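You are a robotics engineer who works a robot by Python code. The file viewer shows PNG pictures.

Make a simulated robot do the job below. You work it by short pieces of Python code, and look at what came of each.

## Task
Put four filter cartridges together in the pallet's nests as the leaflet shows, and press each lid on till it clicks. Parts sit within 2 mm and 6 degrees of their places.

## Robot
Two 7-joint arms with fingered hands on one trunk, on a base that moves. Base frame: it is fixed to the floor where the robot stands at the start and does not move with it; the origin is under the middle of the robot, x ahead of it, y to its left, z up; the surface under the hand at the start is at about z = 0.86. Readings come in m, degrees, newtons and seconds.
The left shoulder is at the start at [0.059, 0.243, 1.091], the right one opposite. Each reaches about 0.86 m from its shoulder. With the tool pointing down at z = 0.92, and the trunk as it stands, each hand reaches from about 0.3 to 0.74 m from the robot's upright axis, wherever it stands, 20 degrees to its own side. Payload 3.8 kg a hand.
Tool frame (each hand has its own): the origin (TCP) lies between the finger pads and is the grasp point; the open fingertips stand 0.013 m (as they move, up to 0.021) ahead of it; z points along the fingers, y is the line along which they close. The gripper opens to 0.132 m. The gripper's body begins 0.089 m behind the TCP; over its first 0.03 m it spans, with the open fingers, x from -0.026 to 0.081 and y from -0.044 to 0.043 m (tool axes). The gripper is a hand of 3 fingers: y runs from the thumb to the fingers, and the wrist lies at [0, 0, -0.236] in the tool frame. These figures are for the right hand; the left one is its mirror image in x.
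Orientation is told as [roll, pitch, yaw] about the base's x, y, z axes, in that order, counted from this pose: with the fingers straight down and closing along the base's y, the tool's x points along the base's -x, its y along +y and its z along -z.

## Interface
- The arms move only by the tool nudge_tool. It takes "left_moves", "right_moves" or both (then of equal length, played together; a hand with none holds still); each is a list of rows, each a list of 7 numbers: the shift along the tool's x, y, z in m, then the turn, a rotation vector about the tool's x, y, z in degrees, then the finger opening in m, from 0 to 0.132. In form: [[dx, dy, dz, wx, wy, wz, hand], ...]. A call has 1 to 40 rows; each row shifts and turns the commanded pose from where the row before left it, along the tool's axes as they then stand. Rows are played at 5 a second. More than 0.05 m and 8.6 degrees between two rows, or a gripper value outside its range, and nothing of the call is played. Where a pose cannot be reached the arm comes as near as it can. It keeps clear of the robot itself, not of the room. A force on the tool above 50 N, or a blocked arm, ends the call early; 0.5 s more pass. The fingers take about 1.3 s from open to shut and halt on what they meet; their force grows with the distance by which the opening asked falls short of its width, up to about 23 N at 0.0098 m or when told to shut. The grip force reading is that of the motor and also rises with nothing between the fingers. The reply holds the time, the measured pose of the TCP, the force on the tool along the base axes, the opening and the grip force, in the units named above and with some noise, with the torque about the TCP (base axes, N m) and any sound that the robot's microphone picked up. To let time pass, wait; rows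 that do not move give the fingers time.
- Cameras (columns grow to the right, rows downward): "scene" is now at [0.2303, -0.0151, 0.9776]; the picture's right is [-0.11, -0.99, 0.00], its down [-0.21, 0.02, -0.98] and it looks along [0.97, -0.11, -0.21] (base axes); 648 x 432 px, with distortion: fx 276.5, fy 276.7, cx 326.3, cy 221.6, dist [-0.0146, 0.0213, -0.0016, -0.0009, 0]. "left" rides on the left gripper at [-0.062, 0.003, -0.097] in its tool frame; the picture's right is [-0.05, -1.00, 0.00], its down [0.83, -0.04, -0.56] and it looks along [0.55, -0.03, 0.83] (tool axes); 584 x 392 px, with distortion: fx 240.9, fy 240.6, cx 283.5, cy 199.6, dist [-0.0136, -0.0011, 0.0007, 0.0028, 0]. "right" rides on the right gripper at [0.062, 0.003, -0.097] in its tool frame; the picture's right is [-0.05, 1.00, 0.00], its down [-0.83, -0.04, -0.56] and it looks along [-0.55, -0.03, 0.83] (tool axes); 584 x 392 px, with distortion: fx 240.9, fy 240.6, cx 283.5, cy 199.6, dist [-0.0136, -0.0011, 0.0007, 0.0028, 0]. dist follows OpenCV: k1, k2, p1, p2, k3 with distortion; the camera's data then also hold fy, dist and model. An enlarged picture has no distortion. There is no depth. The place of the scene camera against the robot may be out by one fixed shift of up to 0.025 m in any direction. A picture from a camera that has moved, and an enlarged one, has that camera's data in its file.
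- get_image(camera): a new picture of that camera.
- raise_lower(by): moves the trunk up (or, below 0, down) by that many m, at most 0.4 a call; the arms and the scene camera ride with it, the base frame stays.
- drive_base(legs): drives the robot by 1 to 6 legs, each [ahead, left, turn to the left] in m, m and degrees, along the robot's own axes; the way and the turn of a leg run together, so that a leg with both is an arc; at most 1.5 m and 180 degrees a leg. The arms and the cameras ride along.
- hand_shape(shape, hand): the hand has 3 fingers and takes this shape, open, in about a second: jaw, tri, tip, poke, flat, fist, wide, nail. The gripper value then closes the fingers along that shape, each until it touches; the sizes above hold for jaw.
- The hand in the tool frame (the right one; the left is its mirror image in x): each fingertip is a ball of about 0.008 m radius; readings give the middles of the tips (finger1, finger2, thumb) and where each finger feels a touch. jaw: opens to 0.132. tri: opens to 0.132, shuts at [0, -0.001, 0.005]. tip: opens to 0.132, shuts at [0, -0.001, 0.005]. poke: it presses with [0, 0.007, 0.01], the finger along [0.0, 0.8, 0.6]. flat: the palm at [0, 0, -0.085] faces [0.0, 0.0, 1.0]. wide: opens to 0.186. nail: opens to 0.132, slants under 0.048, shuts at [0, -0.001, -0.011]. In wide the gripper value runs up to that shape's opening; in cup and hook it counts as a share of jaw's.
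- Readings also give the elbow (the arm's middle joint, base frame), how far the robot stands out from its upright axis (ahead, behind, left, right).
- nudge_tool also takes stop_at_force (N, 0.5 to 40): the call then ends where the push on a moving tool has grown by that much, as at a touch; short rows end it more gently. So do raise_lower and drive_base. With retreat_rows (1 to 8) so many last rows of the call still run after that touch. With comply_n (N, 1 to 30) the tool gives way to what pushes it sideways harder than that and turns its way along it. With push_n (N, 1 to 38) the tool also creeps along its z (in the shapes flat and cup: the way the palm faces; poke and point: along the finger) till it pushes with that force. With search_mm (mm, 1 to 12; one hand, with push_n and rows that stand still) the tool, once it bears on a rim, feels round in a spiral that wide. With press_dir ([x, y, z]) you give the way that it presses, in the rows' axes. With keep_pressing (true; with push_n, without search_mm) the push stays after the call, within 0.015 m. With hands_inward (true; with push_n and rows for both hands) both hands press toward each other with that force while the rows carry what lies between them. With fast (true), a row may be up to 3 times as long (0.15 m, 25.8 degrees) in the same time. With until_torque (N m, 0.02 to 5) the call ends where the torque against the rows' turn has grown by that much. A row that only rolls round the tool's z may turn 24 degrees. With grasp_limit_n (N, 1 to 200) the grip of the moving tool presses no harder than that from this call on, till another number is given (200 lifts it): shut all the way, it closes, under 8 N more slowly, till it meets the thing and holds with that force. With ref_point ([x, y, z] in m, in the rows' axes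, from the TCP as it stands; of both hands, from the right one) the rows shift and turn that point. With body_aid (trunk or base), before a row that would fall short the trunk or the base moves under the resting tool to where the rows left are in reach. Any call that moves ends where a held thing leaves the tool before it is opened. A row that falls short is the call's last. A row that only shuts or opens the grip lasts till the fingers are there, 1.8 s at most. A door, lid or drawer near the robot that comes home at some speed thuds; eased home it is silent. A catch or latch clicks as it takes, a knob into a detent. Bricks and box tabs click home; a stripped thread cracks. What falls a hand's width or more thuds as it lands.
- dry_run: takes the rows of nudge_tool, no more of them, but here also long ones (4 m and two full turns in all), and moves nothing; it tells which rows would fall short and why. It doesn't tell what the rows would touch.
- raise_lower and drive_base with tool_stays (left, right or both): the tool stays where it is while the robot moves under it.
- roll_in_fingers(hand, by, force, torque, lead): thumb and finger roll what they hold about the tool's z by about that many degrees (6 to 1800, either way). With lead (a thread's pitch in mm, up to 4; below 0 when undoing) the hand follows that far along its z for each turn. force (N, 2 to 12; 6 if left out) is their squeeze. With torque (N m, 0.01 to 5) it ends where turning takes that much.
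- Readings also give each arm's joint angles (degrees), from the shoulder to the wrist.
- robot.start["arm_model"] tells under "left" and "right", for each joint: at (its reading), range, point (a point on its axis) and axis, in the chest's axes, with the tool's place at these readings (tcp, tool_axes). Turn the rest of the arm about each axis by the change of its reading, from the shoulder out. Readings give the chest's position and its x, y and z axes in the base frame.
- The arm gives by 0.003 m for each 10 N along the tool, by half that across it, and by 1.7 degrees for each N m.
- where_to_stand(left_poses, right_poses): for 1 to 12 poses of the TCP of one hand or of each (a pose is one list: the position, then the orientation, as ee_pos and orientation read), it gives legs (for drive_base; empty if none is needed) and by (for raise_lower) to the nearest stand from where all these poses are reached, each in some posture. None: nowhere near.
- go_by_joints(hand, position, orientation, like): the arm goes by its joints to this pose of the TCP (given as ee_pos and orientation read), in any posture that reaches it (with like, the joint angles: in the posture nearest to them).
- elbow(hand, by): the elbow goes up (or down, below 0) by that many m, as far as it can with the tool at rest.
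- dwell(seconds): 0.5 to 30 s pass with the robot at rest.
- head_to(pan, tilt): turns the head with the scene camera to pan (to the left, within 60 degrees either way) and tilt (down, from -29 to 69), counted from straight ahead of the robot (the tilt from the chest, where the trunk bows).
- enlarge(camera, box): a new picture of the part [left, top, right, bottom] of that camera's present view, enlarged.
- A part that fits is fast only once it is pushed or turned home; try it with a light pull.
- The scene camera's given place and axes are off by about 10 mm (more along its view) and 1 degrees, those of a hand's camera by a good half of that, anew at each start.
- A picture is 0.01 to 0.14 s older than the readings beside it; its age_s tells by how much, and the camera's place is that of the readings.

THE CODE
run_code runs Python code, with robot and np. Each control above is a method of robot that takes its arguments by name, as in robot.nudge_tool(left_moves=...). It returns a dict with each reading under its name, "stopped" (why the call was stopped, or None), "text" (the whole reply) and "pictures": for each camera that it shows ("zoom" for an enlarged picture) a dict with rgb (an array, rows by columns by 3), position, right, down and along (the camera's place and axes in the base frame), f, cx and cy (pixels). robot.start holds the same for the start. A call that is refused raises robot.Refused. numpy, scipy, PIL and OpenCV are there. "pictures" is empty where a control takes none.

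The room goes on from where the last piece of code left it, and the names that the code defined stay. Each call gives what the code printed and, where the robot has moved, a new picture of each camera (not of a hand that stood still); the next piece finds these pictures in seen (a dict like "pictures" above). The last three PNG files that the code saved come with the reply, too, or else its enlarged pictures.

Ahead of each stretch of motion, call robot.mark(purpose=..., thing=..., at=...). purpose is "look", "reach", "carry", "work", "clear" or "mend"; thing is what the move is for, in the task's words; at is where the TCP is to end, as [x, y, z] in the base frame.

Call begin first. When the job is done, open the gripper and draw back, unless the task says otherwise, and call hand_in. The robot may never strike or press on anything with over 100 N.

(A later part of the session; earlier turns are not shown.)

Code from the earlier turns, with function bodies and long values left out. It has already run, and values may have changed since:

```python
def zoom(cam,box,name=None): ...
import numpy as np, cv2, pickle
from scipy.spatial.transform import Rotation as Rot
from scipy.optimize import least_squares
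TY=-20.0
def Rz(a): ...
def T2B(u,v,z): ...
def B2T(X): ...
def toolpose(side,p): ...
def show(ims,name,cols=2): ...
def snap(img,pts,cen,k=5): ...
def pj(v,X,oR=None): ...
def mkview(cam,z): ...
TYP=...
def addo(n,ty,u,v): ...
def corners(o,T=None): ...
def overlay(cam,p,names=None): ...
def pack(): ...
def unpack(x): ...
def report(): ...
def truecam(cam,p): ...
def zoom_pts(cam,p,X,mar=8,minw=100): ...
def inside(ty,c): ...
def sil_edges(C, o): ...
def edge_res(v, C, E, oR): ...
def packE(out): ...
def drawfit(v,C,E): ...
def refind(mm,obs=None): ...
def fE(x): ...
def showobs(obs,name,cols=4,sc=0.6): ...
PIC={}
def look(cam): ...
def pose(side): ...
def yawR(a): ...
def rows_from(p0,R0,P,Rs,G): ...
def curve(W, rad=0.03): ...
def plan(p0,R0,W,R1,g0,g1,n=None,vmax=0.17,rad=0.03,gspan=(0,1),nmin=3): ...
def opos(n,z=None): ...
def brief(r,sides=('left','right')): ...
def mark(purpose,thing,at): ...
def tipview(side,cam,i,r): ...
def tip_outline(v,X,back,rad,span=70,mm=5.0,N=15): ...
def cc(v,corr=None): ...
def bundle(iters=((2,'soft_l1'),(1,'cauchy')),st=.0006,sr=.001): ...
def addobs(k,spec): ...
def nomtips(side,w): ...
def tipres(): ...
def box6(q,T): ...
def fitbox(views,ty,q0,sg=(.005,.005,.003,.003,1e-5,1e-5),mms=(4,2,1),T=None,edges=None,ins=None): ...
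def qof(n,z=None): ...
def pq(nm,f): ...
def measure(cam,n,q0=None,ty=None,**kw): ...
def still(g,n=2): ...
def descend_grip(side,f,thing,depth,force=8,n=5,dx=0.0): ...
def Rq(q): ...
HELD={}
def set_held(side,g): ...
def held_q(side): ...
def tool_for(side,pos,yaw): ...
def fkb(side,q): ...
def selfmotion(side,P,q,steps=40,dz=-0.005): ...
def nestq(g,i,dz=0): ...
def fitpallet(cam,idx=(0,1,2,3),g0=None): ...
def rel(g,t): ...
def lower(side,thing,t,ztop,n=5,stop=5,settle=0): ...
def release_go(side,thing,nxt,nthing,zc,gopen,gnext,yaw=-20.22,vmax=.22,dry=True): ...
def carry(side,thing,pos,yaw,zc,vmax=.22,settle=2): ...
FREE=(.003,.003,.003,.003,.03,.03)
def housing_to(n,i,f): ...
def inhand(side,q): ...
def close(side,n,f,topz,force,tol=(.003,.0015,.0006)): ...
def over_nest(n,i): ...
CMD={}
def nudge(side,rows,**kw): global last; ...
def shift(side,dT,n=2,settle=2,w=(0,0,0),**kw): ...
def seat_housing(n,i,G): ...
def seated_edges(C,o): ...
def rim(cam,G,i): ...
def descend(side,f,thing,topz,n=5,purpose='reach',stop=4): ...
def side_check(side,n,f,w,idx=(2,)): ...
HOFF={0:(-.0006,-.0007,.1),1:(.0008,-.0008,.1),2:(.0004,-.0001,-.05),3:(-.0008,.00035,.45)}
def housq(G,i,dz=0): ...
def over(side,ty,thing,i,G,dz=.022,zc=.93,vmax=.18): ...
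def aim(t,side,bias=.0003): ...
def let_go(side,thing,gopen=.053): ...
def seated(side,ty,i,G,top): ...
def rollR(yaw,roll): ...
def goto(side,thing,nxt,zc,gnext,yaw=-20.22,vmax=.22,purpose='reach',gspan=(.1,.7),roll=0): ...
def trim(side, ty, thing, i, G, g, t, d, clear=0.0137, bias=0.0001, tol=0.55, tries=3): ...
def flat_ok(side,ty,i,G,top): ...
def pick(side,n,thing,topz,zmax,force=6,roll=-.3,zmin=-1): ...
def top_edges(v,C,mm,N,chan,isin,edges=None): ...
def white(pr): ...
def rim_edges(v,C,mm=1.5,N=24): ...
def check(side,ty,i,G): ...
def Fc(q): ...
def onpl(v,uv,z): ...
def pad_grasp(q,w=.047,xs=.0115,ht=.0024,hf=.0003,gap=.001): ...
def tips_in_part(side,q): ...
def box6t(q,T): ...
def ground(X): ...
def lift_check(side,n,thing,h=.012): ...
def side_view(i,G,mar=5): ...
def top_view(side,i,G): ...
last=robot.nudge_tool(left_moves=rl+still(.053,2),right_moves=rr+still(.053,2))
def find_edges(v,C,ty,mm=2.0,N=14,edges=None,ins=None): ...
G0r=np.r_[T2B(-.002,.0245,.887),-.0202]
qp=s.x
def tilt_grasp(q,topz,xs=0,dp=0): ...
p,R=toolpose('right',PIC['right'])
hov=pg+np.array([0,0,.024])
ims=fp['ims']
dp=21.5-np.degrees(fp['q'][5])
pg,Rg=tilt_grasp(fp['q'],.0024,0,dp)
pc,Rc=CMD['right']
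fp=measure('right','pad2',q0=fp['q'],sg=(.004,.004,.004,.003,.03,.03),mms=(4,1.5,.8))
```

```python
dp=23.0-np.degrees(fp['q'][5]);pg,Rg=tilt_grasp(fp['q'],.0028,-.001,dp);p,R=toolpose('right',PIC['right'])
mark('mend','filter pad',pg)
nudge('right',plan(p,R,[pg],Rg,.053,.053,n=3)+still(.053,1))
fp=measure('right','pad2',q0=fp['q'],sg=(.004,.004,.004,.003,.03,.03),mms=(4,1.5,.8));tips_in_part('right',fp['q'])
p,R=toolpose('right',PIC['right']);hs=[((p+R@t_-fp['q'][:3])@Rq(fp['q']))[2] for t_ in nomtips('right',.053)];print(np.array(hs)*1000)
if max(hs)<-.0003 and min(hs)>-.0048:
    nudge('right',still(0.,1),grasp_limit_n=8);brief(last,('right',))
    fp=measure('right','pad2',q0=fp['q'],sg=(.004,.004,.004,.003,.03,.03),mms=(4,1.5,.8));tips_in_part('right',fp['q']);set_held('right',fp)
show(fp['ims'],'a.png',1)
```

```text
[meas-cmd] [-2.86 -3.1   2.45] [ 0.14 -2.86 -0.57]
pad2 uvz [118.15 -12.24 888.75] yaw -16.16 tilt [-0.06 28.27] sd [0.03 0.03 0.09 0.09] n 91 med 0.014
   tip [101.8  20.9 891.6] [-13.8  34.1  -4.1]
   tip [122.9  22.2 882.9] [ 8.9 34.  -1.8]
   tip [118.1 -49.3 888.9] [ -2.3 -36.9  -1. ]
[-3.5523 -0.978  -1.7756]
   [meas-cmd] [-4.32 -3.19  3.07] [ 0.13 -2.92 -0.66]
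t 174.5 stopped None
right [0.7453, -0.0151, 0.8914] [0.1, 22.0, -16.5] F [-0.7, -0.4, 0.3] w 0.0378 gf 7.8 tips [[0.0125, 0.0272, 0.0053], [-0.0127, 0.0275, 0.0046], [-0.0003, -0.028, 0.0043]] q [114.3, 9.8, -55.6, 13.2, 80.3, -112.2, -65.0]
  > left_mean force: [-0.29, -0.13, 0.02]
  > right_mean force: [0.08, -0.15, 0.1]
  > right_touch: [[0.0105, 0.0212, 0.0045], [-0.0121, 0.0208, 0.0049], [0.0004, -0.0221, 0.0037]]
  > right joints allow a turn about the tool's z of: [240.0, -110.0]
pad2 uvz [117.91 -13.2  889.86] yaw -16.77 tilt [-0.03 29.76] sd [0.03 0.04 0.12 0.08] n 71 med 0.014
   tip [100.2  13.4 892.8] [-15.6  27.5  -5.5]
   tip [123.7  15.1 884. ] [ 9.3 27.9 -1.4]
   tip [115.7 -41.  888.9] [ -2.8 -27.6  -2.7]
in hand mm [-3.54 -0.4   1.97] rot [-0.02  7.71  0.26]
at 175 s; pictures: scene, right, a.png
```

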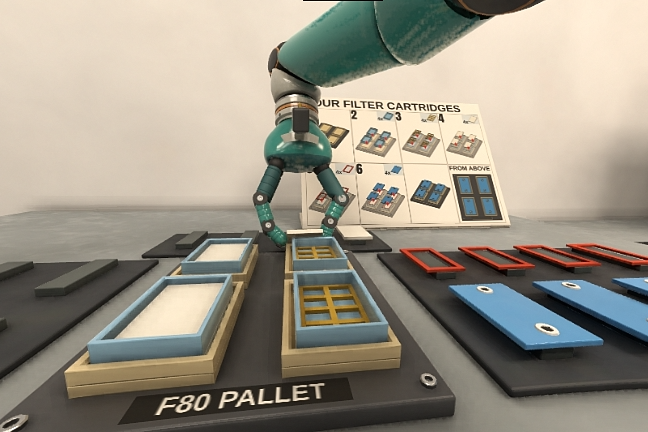

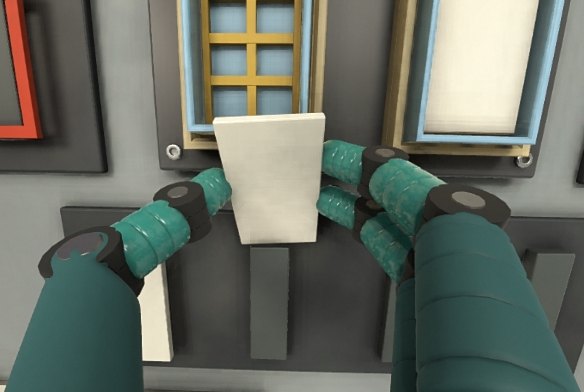

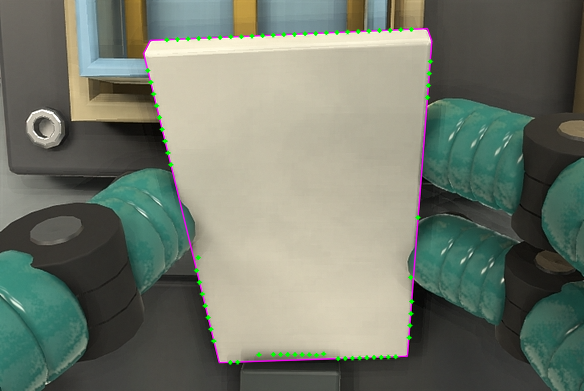

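```python
def carry(side,thing,pos,yaw,zc,vmax=.22,settle=2,nmin=3):
    p,R=toolpose(side,PIC[side]);tgt,R1=tool_for(side,pos,yaw)
    rows=plan(p,R,[np.r_[p[:2],zc],np.r_[tgt[:2],max(zc,tgt[2])],tgt],R1,0,0,vmax=vmax,rad=.035,nmin=nmin)
    tx=robot.dry_run(**{side+'_moves':rows})['text']
    if 'every row' not in tx: raise RuntimeError(tx)
    mark('carry',thing,tgt)
    nudge(side,rows+still(0.,settle));brief(last,(side,))
    p,R=pose(side);look('scene');print('at-target mm',(p-tgt)@Rz(TY)*1000,np.degrees(Rot.from_matrix(R@R1.T).as_rotvec()).round(2))
g,G,t,d,im2=over('right','pad','filter pad',0,G0r,dz=.021,zc=.924,vmax=.07)
show(im2+[side_view(0,G,20)],'a.png',3)
```

```text
[meas-cmd] [-5.64 -2.45 -2.32] [-0.11 -2.66 -0.33]
t 177.0 stopped None
right [0.6764, -0.0032, 0.9182] [-0.3, -7.4, -19.6] F [0.1, -0.8, -0.8] w 0.0374 gf 7.9 tips [[0.012, 0.0235, 0.0046], [-0.0127, 0.0275, 0.0046], [-0.0003, -0.028, 0.0043]] q [104.9, 42.9, -62.8, 99.5, 82.5, -97.7, -12.6]
  > left_mean force: [-0.23, -0.16, 0.05]
  > right_mean force: [-0.16, -0.11, 0.11]
  > right_touch: [[0.01, 0.0222, -0.002], [-0.0115, 0.0215, 0.0057], [-0.0003, -0.0213, 0.0028]]
  > right joints allow a turn about the tool's z of: [190.0, -160.0]
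at-target mm [ 0.2161  0.0223 -1.9125] [-0.14  0.33  0.33]
pad uvz [ 45.86 -26.28 914.02] yaw -16.21 tilt [7.67 5.32] sd [0.65 0.27 0.49 0.46] n 40 med 0.046
  in-hand change [-5.05 -1.85 -1.46] 3.53 [7.92 5.06]
in hand mm [ 1.67 -2.2   2.77] rot [-8.01 12.97 -2.77]
pallet [ -2.62  24.3  885.75] -20.15 n {0: 55, 1: 43, 2: 24, 3: 27} med 0.079
rim0 uvz [ 50.38 -24.44 895.27] yaw -20.03 tilt [-0.  0.] sd [0.1  0.15 0.09 0.24] n 16 med 0.146
  rim vs stored [0.25 0.18 0.12]
rel mm [-4.52 -1.84 18.75] yaw 3.83 tilt [7.67 5.32]
at 177 s; pictures: scene, right, a.png
```

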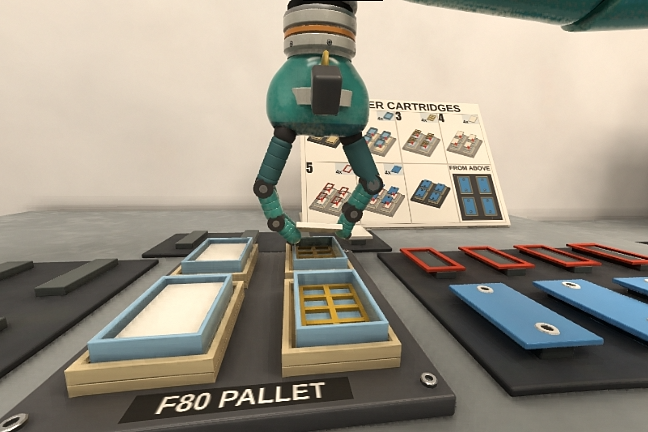

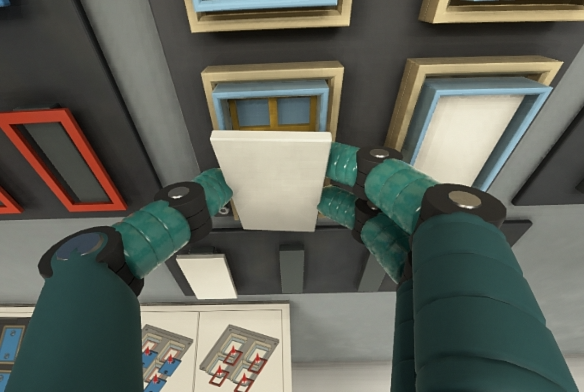

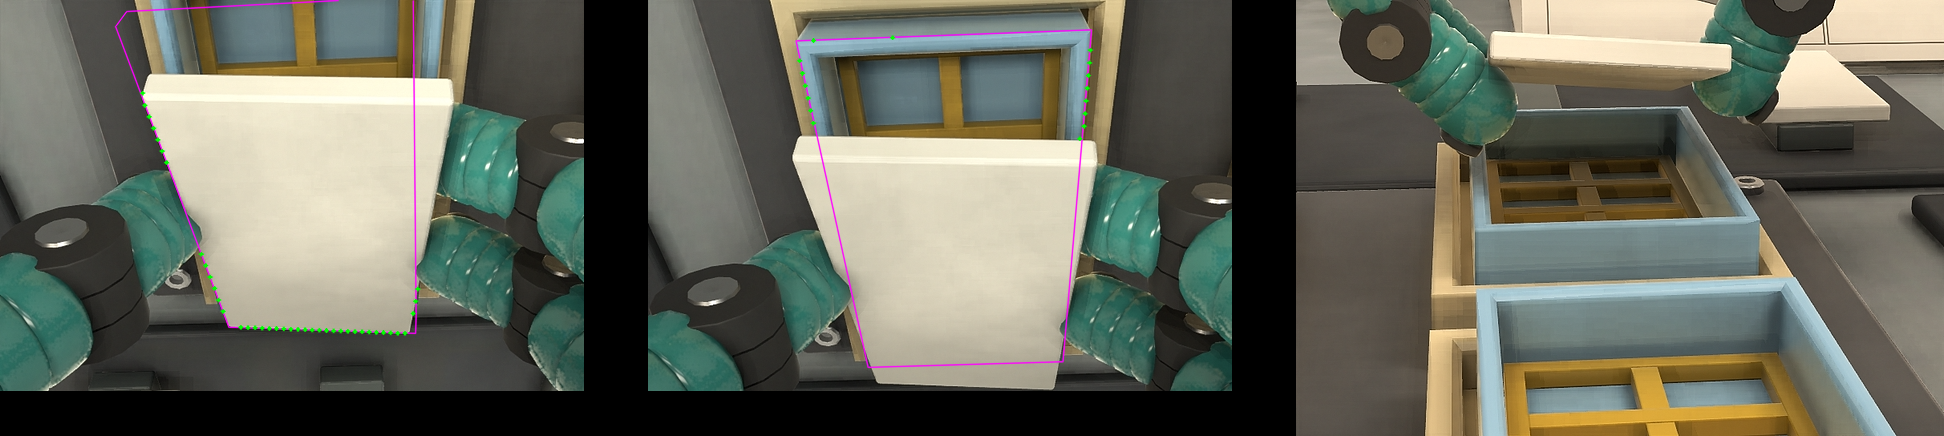

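```python
look('right');look('scene')
za=mkview('right',zoom('right',[175,110,385,250]));zb=mkview('scene',zoom('scene',[265,200,373,272]))
show([za['rgb'],zb['rgb']],'a.png',2)
```

```text
at 177 s; pictures: a.png
```

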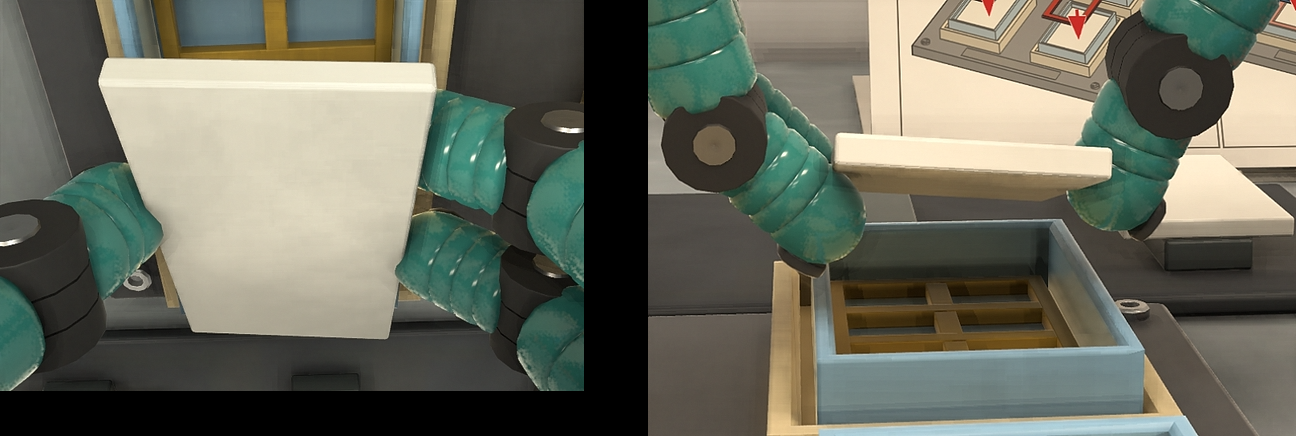

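```python
cor=[(za,2,(100,84)),(za,6,(103,58)),(za,1,(436,90)),(za,5,(433,63)),(za,3,(192,331)),(za,0,(389,339)),(zb,1,(188,134)),(zb,2,(463,149)),(zb,5,(186,164)),(zb,6,(463,179))]
s=least_squares(Fc,np.r_[T2B(.05,-.024,.916),-.016,.08,.35],x_scale=[.01]*4+[.1]*2);print(s.fun.round(1))
fp=measure('right','pad2',q0=s.x,sg=(.002,.002,.002,.003,.03,.03),mms=(1.5,1,.7));tips_in_part('right',fp['q']);set_held('right',fp)
print((B2T(box6(fp['q'],TYP['pad']))*1000).round(1));print(B2T(t[:3])*1000)
show(fp['ims']+[drawfit(zb,box6(fp['q'],TYP['pad']),None)],'a.png',2)
```

```text
[-4.6  0.4  0.3  0.2  1.   0.6  2.   0.5  0.8  0.4 -0.3 -0.3 -0.9  1.  -0.   1.3 -0.8  1.6 -0.6  1.6]
pad2 uvz [ 52.28 -24.08 916.26] yaw -20.91 tilt [ 3.67 16.5 ] sd [0.08 0.07 0.14 0.1 ] n 54 med 0.006
   tip [ 35.6  -0.7 910.7] [-14.5  22.6 -11.6]
   tip [ 60.1   3.5 913.9] [ 8.  27.6 -1.9]
   tip [ 48.2 -52.1 912.9] [ -2.7 -28.2  -2.5]
in hand mm [-5.01 -0.07  1.37] rot [-4.07 23.9   1.65]
[[ 87.4  -3.2 907.4]
 [ 18.2  -2.8 927.8]
 [ 17.2 -44.9 925.2]
 [ 86.3 -45.4 904.7]
 [ 86.   -2.9 902.9]
 [ 16.9  -2.5 923.3]
 [ 15.9 -44.6 920.7]
 [ 85.  -45.  900.2]]
[ 50.3757 -24.4407 895.2689]
at 177 s; pictures: a.png
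```

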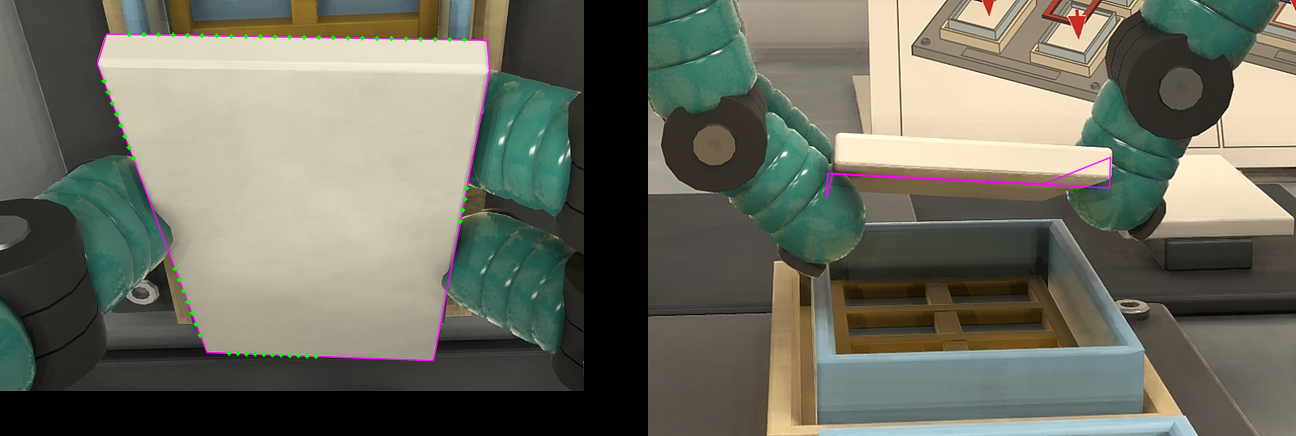

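```python
def nose_pose(t,theta,zedge,back=.0012,dv=0):
    Ro=Rz(t[3]*1000)@Rot.from_euler('y',theta,degrees=True).as_matrix()
    edge=t[:3]+Rz(t[3]*1000)@np.array([.037-back,dv,zedge]);c=edge-Ro@np.array([.0362,0,-.0047])
    R=Ro@HELD['right'][1].T;return c-R@HELD['right'][0],R
def nose_check(G):
    fp=measure('right','pad2',q0=held_q('right'),sg=(.002,.002,.002,.003,.03,.03),mms=(3,1,.7));set_held('right',fp)
    G=fitpallet('right',g0=G);t=housq(G,0)
    h=measure('right','rim0',q0=t,ty='rim',sg=(.0004,.0004,.0001,.0003,1e-5,1e-5),mms=(1.2,.7,.6));t=h['q']
    print('corners in housing frame',((box6(fp['q'],TYP['pad'])-t[:3])@Rz(t[3]*1000)*1000).round(1))
    p,R=toolpose('right',PIC['right']);print('tips',((p+np.array(last['right_fingertips'])@R.T-t[:3])@Rz(t[3]*1000)*1000).round(1))
    return fp,G,t,fp['ims']+h['ims']
pg,Rg=nose_pose(t,24,.003);p,R=toolpose('right',PIC['right'])
mark('mend','filter pad',pg)
nudge('right',plan(p,R,[pg],Rg,0,0,n=4)+still(0.,2));brief(last,('right',));look('scene')
fp,G,t,ims=nose_check(G);show(ims+[side_view(0,G,20)],'a.png',3)
```

```text
[meas-cmd] [-5.   -3.68 -0.91] [ 0.03 -2.89 -0.19]
t 178.3 stopped None
right [0.6795, -0.0053, 0.9189] [-3.4, 0.0, -17.5] F [0.2, 0.3, 0.2] w 0.0374 gf 8.3 tips [[0.012, 0.0235, 0.0046], [-0.0127, 0.0275, 0.0046], [-0.0003, -0.028, 0.0043]] q [106.8, 39.2, -63.5, 89.8, 87.6, -102.4, -19.4]
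  > left_mean force: [-0.26, 0.33, -0.28]
  > right_mean force: [0.2, -0.07, -0.03]
  > right_touch: [[0.0098, 0.0225, -0.0023], [-0.011, 0.0211, 0.0064], [0.0005, -0.0207, 0.0033]]
  > right joints allow a turn about the tool's z of: [190.0, -150.0]
pad2 uvz [ 55.71 -25.61 918.66] yaw -19.91 tilt [ 0.2  23.97] sd [0.06 0.06 0.13 0.09] n 71 med 0.008
in hand mm [-4.97 -0.04  1.28] rot [-4.15 24.09  1.69]
pallet [ -2.27  23.82 887.26] -20.14 n {0: 50, 1: 40, 2: 27, 3: 28} med 0.053
rim0 uvz [ 50.93 -25.06 896.64] yaw -19.92 tilt [ 0. -0.] sd [0.04 0.07 0.09 0.11] n 38 med 0.018
corners in housing frame [[ 37.7  20.6   7.5]
 [-28.2  20.5  36.7]
 [-28.2 -21.7  36.6]
 [ 37.7 -21.6   7.3]
 [ 35.8  20.6   3.2]
 [-30.1  20.5  32.4]
 [-30.1 -21.7  32.3]
 [ 35.8 -21.6   3. ]]
tips [[-13.2  22.   17.3]
 [ 11.3  27.   17. ]
 [  1.3 -28.8  20.7]]
at 178 s; pictures: scene, right, a.png
```

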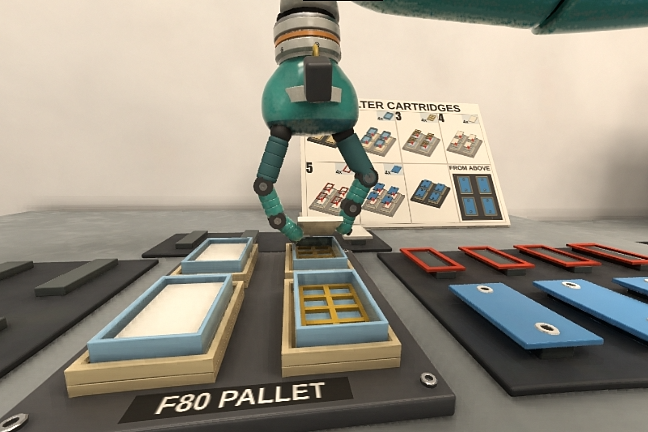

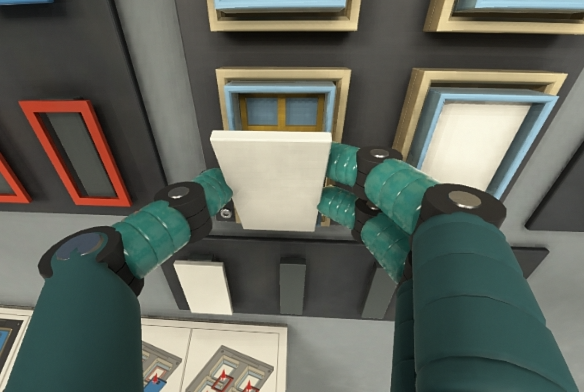

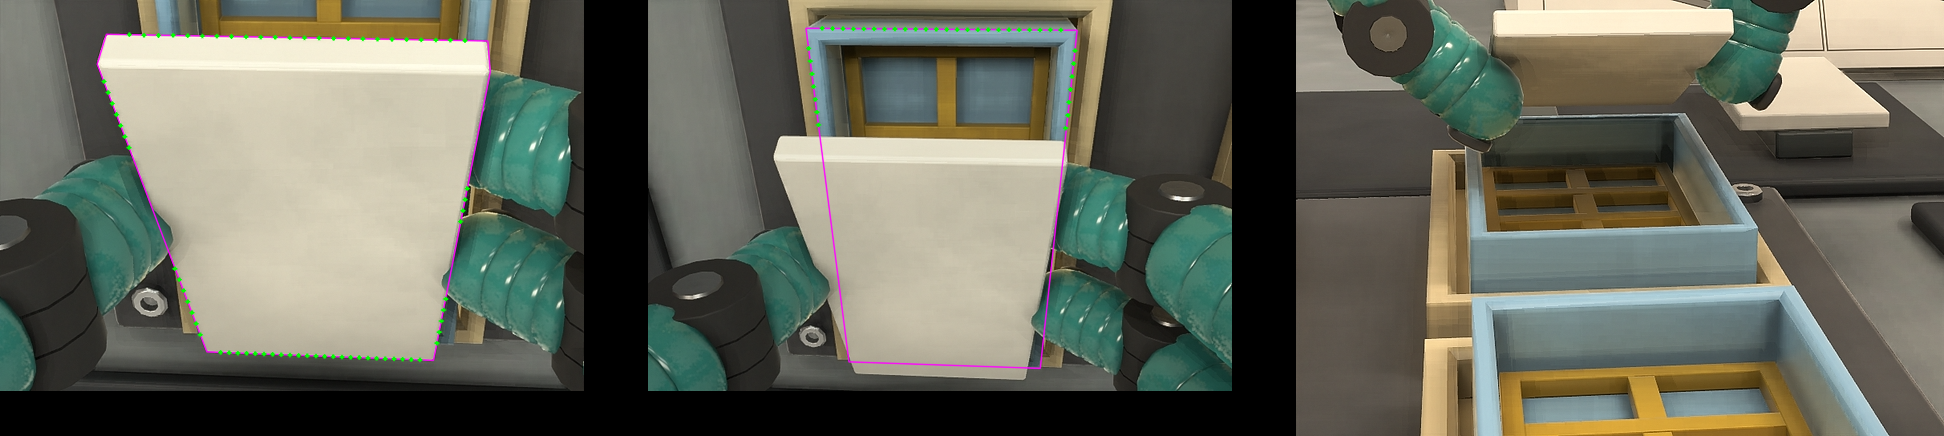

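```python
p,R=toolpose('right',PIC['right']);mark('mend','filter pad',p-[0,0,.0065])
shift('right',(-.0002,.0006,-.0065),n=3,settle=1,stop_at_force=3);brief(last,('right',));look('scene')
fp,G,t,ims=nose_check(G);show(ims+[side_view(0,G,20)],'a.png',3)
```

```text
[meas-cmd] [-5.21 -3.95 -1.24] [ 0.06 -2.88 -0.4 ]
t 179.3 stopped None
right [0.6796, -0.0057, 0.9122] [-3.5, 0.0, -17.6] F [0.0, 0.6, -0.6] w 0.0374 gf 8.4 tips [[0.012, 0.0235, 0.0046], [-0.0127, 0.0275, 0.0046], [-0.0003, -0.028, 0.0043]] q [106.2, 39.1, -63.8, 89.9, 87.0, -101.8, -19.3]
  > right_touch: [[0.0104, 0.022, -0.0014], [-0.0109, 0.0208, 0.0055], [-0.0005, -0.0215, 0.0025]]
  > right joints allow a turn about the tool's z of: [190.0, -150.0]
pad2 uvz [ 54.97 -25.31 911.86] yaw -20.12 tilt [ 0.22 23.97] sd [0.07 0.06 0.14 0.09] n 69 med 0.01
in hand mm [-4.98 -0.05  1.27] rot [-4.13 24.09  1.7 ]
pallet [ -2.87  24.25 887.24] -20.3 n {0: 52, 1: 40, 2: 30, 3: 23} med 0.073
rim0 uvz [ 50.17 -24.87 896.63] yaw -20.18 tilt [ 0. -0.] sd [0.03 0.05 0.05 0.07] n 66 med 0.023
corners in housing frame [[ 37.7  20.7   0.7]
 [-28.1  20.6  30. ]
 [-28.1 -21.6  29.8]
 [ 37.8 -21.5   0.5]
 [ 35.8  20.8  -3.6]
 [-30.   20.6  25.7]
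 [-30.  -21.6  25.5]
 [ 35.8 -21.4  -3.8]]
tips [[-13.2  22.1  10.5]
 [ 11.3  27.2  10.3]
 [  1.4 -28.7  13.9]]
at 179 s; pictures: scene, right, a.png
```

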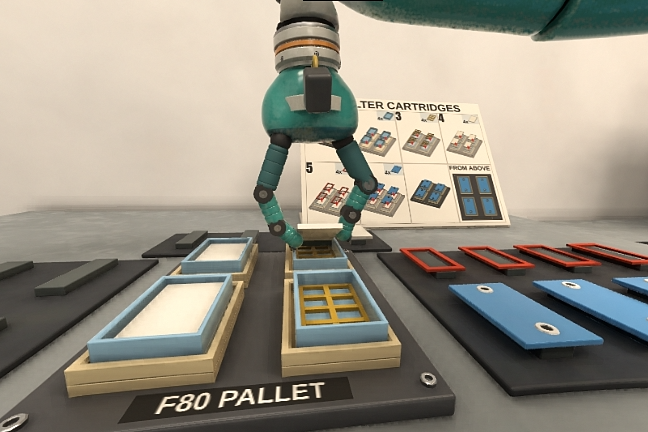

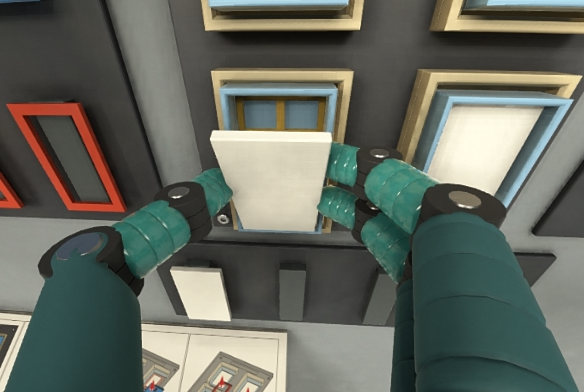

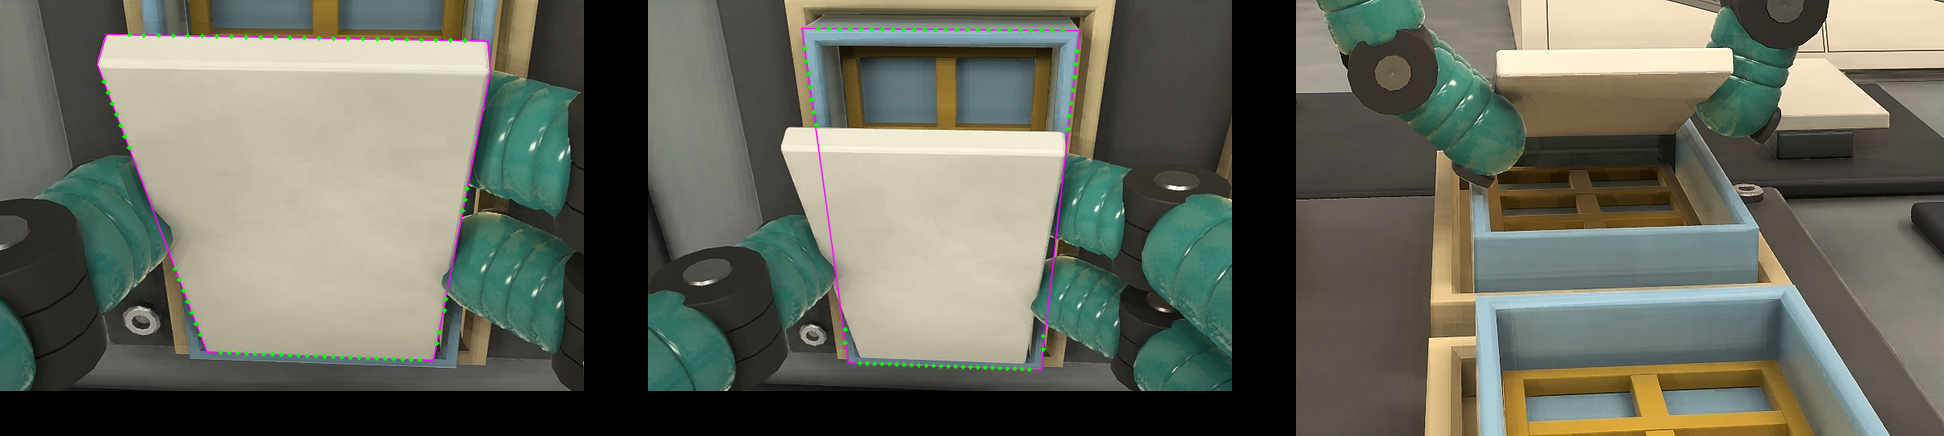

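```python
let_go('right','filter pad',gopen=.058);brief(last,('right',));show([side_view(0,G,10),top_view('right',0,G)],'a.png',2)
```

```text
[meas-cmd] [-5.27 -3.41 -1.13] [ 0.07 -2.89 -0.38]
t 180.5 stopped None
right [0.6797, -0.0053, 0.9124] [-3.5, -0.1, -17.6] F [0.3, -0.4, 1.0] w 0.0565 gf 0.0 tips [[0.0125, 0.0361, 0.0055], [-0.0113, 0.0357, 0.0057], [0.0004, -0.0376, 0.0034]] q [106.2, 39.1, -63.8, 89.9, 87.0, -101.8, -19.3]
  > left_mean force: [0.01, 0.05, -0.17]
  > right_mean force: [0.2, -0.24, -0.11]
  > right joints allow a turn about the tool's z of: [190.0, -150.0]
at 181 s; pictures: scene, right, a.png
```

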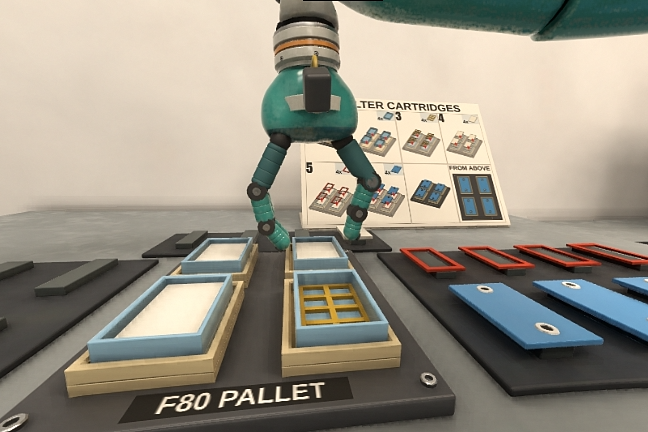

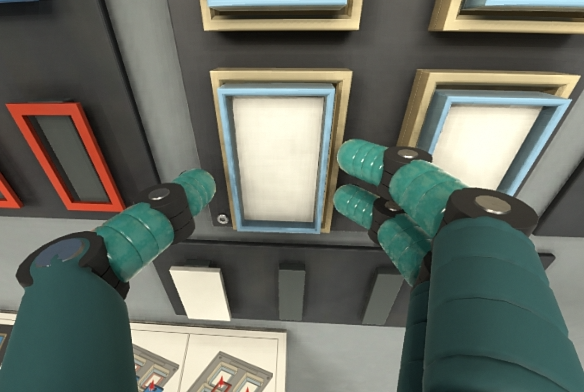

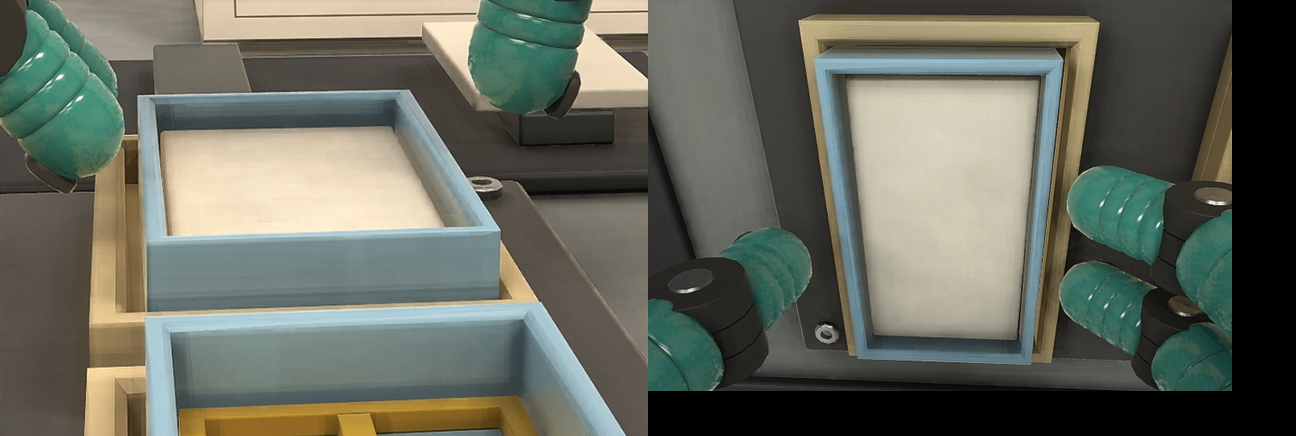

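```python
import inspect
CMD.clear()
```

```text
at 181 s; pictures: none, as the robot has not moved
```

```python
goto('right','filter pad',opos('pad3',.908),.928,.053,roll=-.3)
f=measure('right','pad3');show(f['ims']+[PIC['scene']['rgb']],'a.png',2)
```

```text
[meas-cmd] [ 0.24  0.71 -0.11] [-0.09  0.19 -0.05]
pad3 uvz [186.58 -95.06 878.78] yaw -20.22 tilt [-0.  0.] sd [0.03 0.03 0.07 0.06] n 96 med 0.036
at 183 s; pictures: scene, right, a.png
```

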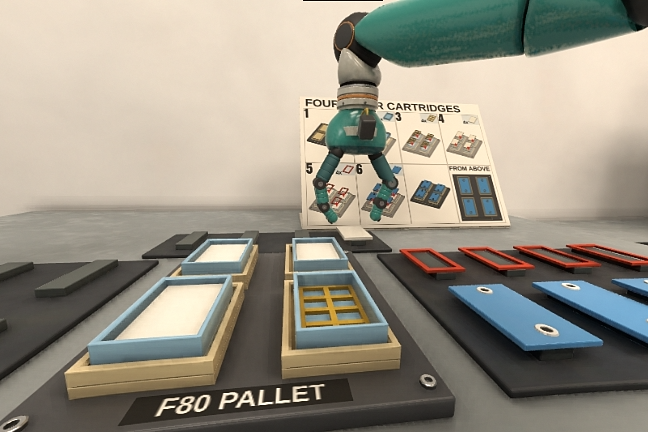

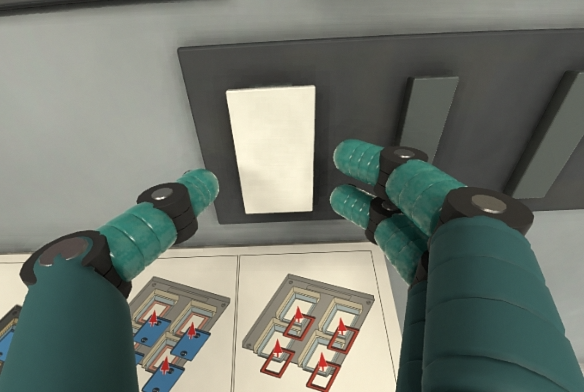

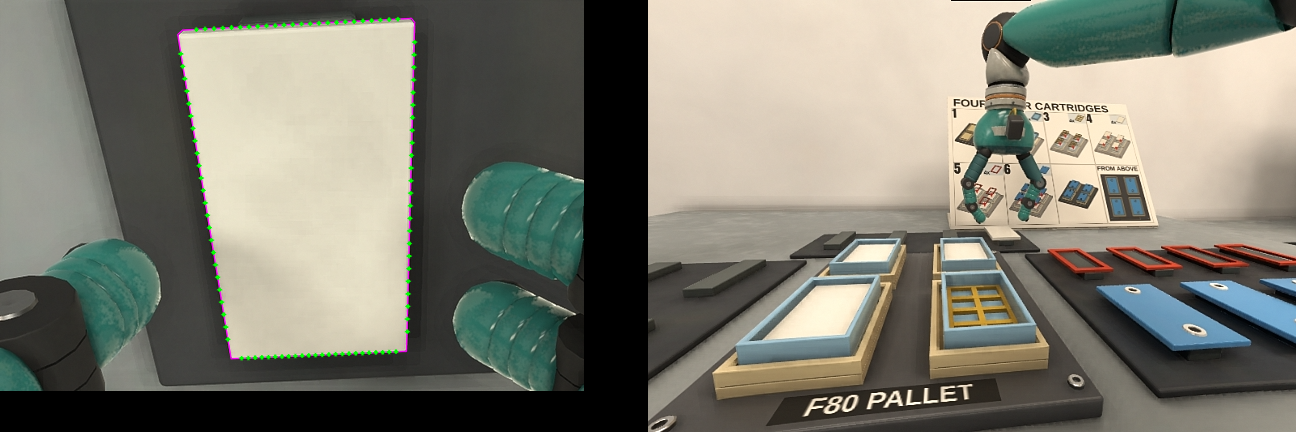

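```python
g=pick('right','pad3','filter pad',.0026,.0032,zmin=.0016)
show(g['ims']+[PIC['scene']['rgb']],'a.png',2)
```

```text
pad3 uvz [186.58 -95.06 878.78] yaw -20.22 tilt [-0.  0.] sd [0.03 0.03 0.07 0.06] n 96 med 0.036
   [meas-cmd] [-0.6   0.42 -1.  ] [-0.19  0.29 -0.01]
  F 1.7 [None, [-0.0121, 0.0342, 0.0141], None] None
pad3 uvz [187.09 -96.62 878.77] yaw -20.13 tilt [-0.03  0.08] sd [0.03 0.03 0.07 0.06] n 94 med 0.012
  before closing [-1.26 -1.32  1.71] [ 0.23 -0.02 -0.04]
  corrected [ 0.     -1.7182  0.    ]
   [meas-cmd] [ 0.54  1.66 -0.64] [ 0.14  0.32 -0.09]
t 185.2 stopped None
right [0.7833, -0.1181, 0.8805] [0.4, 0.2, -20.2] F [0.9, 1.6, 3.3] w 0.0378 gf 4.8 tips [[0.0117, 0.0285, 0.0063], [-0.0119, 0.0277, 0.0061], [-0.0006, -0.0293, 0.0051]] q [105.8, 35.3, -64.4, 53.1, 83.1, -94.3, -50.0]
  > right_touch: [[0.0105, 0.0212, 0.0065], [-0.0111, 0.0219, 0.0071], [-0.0002, -0.0281, 0.0108]]
  > right joints allow a turn about the tool's z of: [220.0, -120.0]
pad3 uvz [189.29 -95.61 878.8 ] yaw -19.64 tilt [-0.12  1.04] sd [0.04 0.04 0.1  0.09] n 70 med 0.028
in hand mm [-2.33  0.17  2.03] rot [ 0.66  0.9  -0.62]
at 185 s; pictures: scene, right, a.png
```

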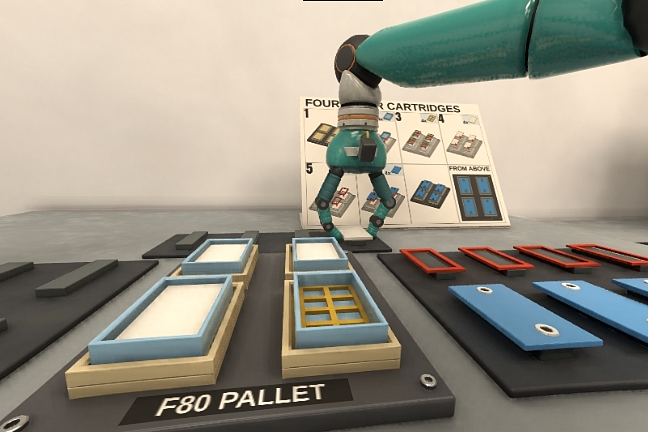

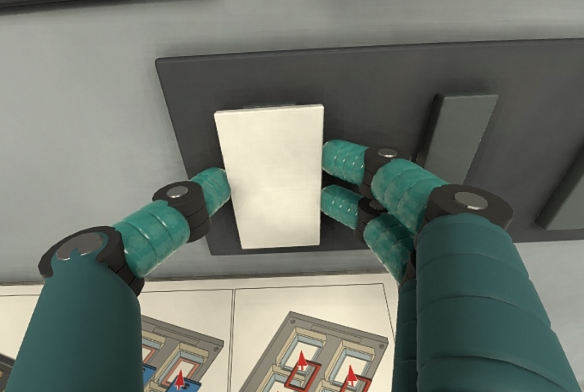

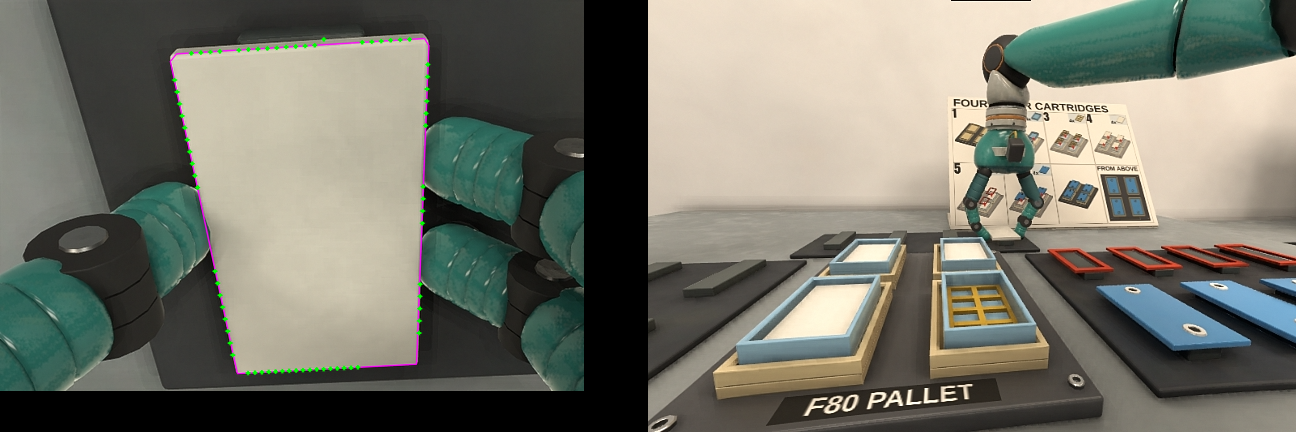

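```python
try:
    lift_check('right','pad3','filter pad')
except AssertionError as e: print('assert')
g=measure('right','pad3',q0=held_q('right'),sg=FREE);look('scene')
show(g['ims']+[zoom_pts('scene',PIC['scene'],box6(g['q'],TYP['pad']),mar=14)['rgb']],'a.png',2)
```

```text
[meas-cmd] [-1.62 -1.17 -1.36] [-0.05  0.35 -0.08]
t 187.0 stopped None
right [0.7817, -0.1204, 0.8927] [0.2, 0.1, -20.2] F [0.0, 1.0, -0.4] w 0.0378 gf 5.9 tips [[0.0118, 0.0271, 0.0045], [-0.0119, 0.0275, 0.0051], [0.0001, -0.0281, 0.0037]] q [106.7, 35.7, -64.0, 53.1, 83.4, -95.5, -50.1]
  > right_touch: [[0.0111, 0.0209, 0.0055], [-0.012, 0.0211, 0.0055], [-0.0007, -0.0208, 0.0036]]
  > right joints allow a turn about the tool's z of: [220.0, -120.0]
pad3 uvz [186.16 -98.34 890.6 ] yaw -19.53 tilt [-0.22 -0.01] sd [0.04 0.04 0.1  0.07] n 80 med 0.009
in hand mm [-1.43  0.24  1.51] rot [ 0.56 -0.17 -0.71]
pad3 uvz [186.17 -98.36 890.61] yaw -19.54 tilt [-0.22 -0.01] sd [0.04 0.03 0.09 0.07] n 81 med 0.009
at 187 s; pictures: scene, right, a.png
```

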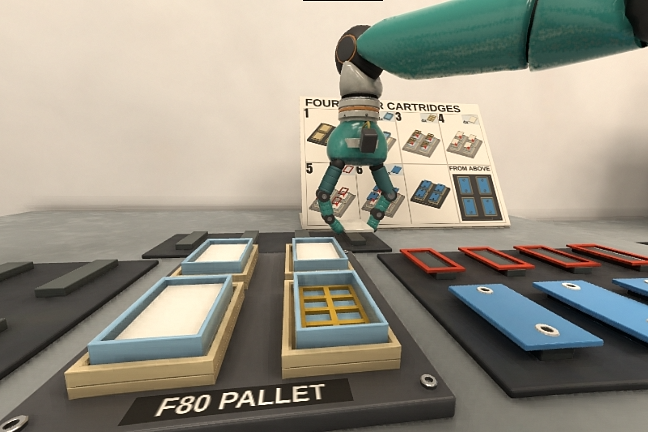

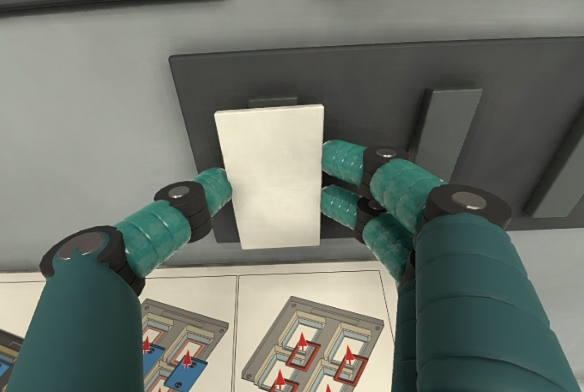

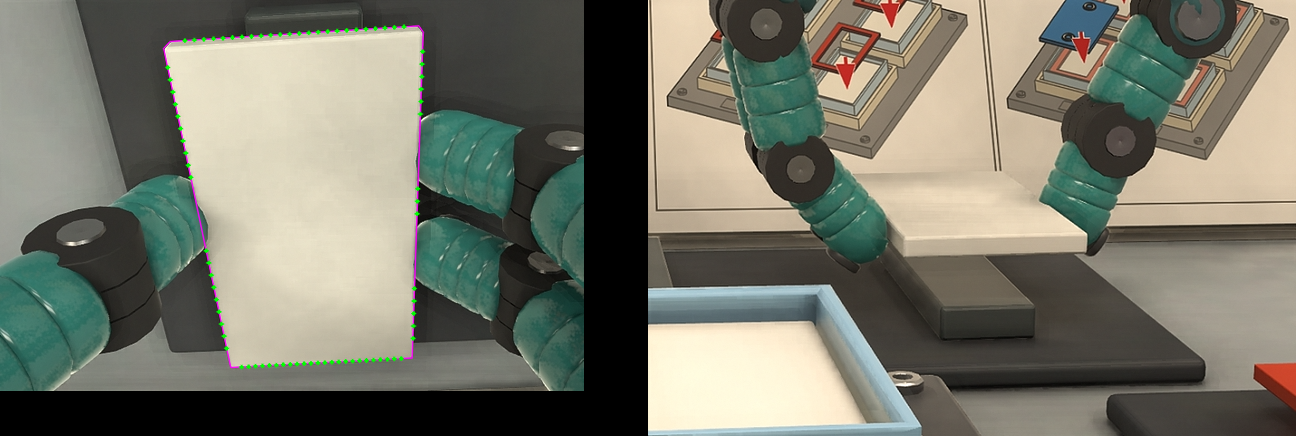

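```python
g,G,t,d,ims=over('right','pad','filter pad',2,G0r,dz=.015,zc=.925,vmax=.11)
show(ims,'a.png',2)
```

```text
[meas-cmd] [-0.93 -1.51 -1.08] [-0.31  0.1   0.2 ]
t 191.5 stopped None
right [0.5789, 0.0324, 0.9114] [0.3, -0.2, -20.7] F [0.0, 0.5, -0.7] w 0.038 gf 5.6 tips [[0.0118, 0.0271, 0.0045], [-0.0119, 0.0275, 0.0051], [0.0001, -0.0281, 0.0037]] q [102.1, 44.4, -60.8, 115.3, 91.0, -99.8, 3.2]
  > left_mean force: [0.19, 0.12, 0.06]
  > right_mean force: [0.12, -0.09, 0.04]
  > right_touch: [[0.0109, 0.0213, 0.0049], [-0.0119, 0.0199, 0.0046], [-0.0001, -0.0203, 0.004]]
  > right joints allow a turn about the tool's z of: [170.0, -170.0]
at-target mm [ 0.4609 -0.6905 -1.1341] [-0.33 -0.14  0.28]
pad uvz [-55.24 -24.11 910.28] yaw -19.96 tilt [-0.27 -0.27] sd [0.04 0.03 0.09 0.07] n 80 med 0.008
  in-hand change [ 0.06 -0.01  0.01] 0.0 [-0.01 -0.03]
pallet [ -2.98  23.59 886.32] -20.18 n {0: 53, 1: 23, 2: 58, 3: 40} med 0.04
rim2 uvz [-57.52 -25.04 895.68] yaw -20.04 tilt [-0. -0.] sd [0.06 0.14 0.09 0.22] n 16 med 0.058
  rim vs stored [-0.8  -0.7  -0.04]
rel mm [ 2.28  0.93 14.59] yaw 0.08 tilt [-0.26 -0.25]
at 192 s; pictures: scene, right, a.png
```

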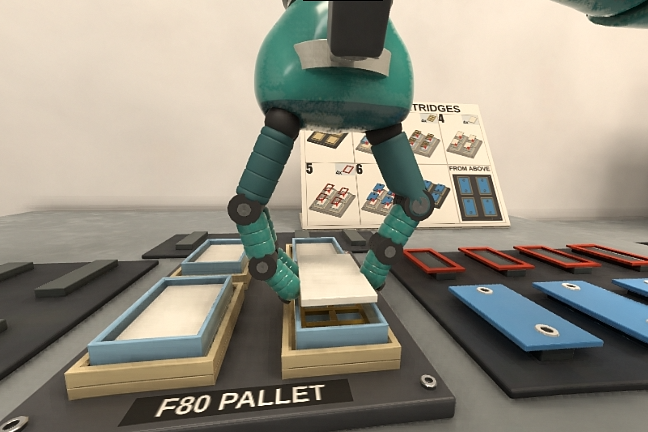

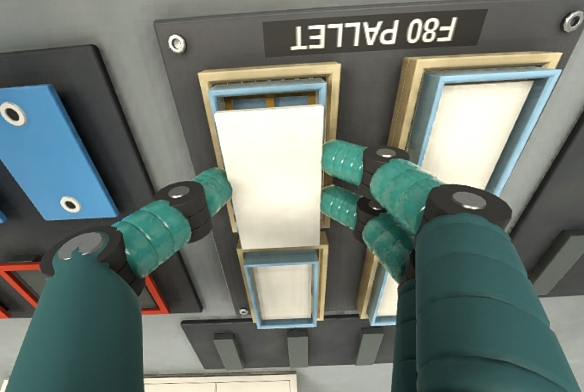

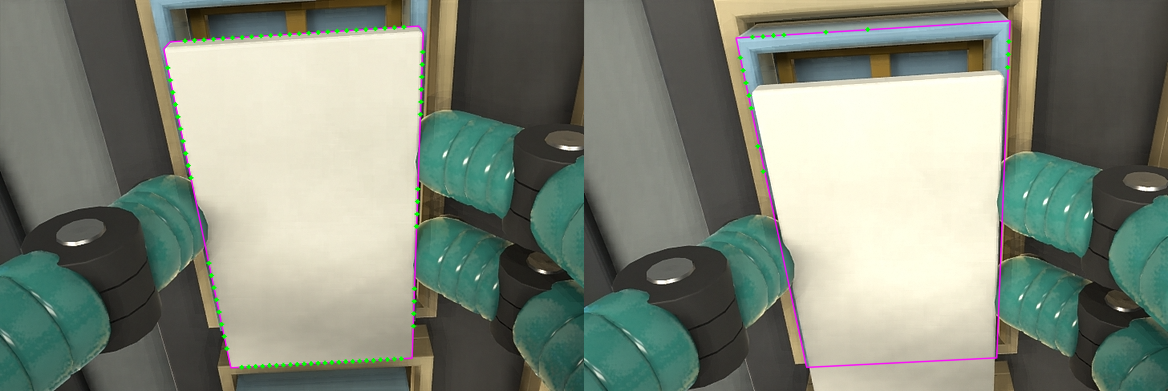

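```python
print(HOFF)
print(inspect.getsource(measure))
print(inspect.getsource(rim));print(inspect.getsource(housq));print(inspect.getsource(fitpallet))
for k in TYP: print(k,TYP[k])
t0=housq(G,2)
zz=zoom('right',(190,55,350,150))
show([zz['rgb']],'a.png',1)
```

```text
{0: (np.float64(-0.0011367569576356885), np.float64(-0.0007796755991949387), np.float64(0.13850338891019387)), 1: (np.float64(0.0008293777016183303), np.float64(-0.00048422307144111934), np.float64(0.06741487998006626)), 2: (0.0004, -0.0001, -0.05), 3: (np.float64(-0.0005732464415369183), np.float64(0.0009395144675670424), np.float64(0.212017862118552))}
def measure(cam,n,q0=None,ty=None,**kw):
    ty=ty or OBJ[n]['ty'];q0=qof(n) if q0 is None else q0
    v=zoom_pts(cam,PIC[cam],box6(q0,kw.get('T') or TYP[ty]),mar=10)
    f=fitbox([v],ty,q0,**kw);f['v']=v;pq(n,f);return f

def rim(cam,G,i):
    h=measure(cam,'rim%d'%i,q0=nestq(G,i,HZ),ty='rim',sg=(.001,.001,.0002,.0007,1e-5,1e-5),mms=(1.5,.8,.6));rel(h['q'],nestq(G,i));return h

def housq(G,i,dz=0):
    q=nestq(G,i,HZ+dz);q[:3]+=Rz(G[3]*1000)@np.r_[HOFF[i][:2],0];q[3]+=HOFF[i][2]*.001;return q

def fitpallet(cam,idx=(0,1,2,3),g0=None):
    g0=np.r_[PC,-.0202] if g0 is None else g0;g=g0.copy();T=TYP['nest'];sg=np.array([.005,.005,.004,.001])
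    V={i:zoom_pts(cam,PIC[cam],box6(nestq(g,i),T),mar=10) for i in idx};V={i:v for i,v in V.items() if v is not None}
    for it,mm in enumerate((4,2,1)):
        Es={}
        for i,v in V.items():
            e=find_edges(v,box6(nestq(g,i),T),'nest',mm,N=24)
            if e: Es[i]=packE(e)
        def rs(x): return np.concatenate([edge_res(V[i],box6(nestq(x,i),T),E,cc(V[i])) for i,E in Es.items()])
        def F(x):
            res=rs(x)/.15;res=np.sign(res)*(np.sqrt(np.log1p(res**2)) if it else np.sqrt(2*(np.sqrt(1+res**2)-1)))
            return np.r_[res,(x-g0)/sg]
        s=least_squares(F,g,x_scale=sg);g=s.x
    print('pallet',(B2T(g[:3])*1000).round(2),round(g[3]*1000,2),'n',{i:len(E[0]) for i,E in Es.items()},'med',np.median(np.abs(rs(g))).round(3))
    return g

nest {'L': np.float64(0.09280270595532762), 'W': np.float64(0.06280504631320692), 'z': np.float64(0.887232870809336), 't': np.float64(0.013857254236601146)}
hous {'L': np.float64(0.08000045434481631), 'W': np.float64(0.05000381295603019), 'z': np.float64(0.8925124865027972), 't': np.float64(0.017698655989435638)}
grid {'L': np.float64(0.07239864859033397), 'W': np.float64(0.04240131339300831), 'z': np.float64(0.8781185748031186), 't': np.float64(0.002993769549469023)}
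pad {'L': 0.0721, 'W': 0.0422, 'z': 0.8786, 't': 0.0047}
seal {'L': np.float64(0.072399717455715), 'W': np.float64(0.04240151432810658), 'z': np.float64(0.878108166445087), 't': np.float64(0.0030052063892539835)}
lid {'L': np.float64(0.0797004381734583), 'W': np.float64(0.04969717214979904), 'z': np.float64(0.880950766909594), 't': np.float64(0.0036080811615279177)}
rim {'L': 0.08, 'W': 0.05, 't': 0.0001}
at 192 s; pictures: a.png
```

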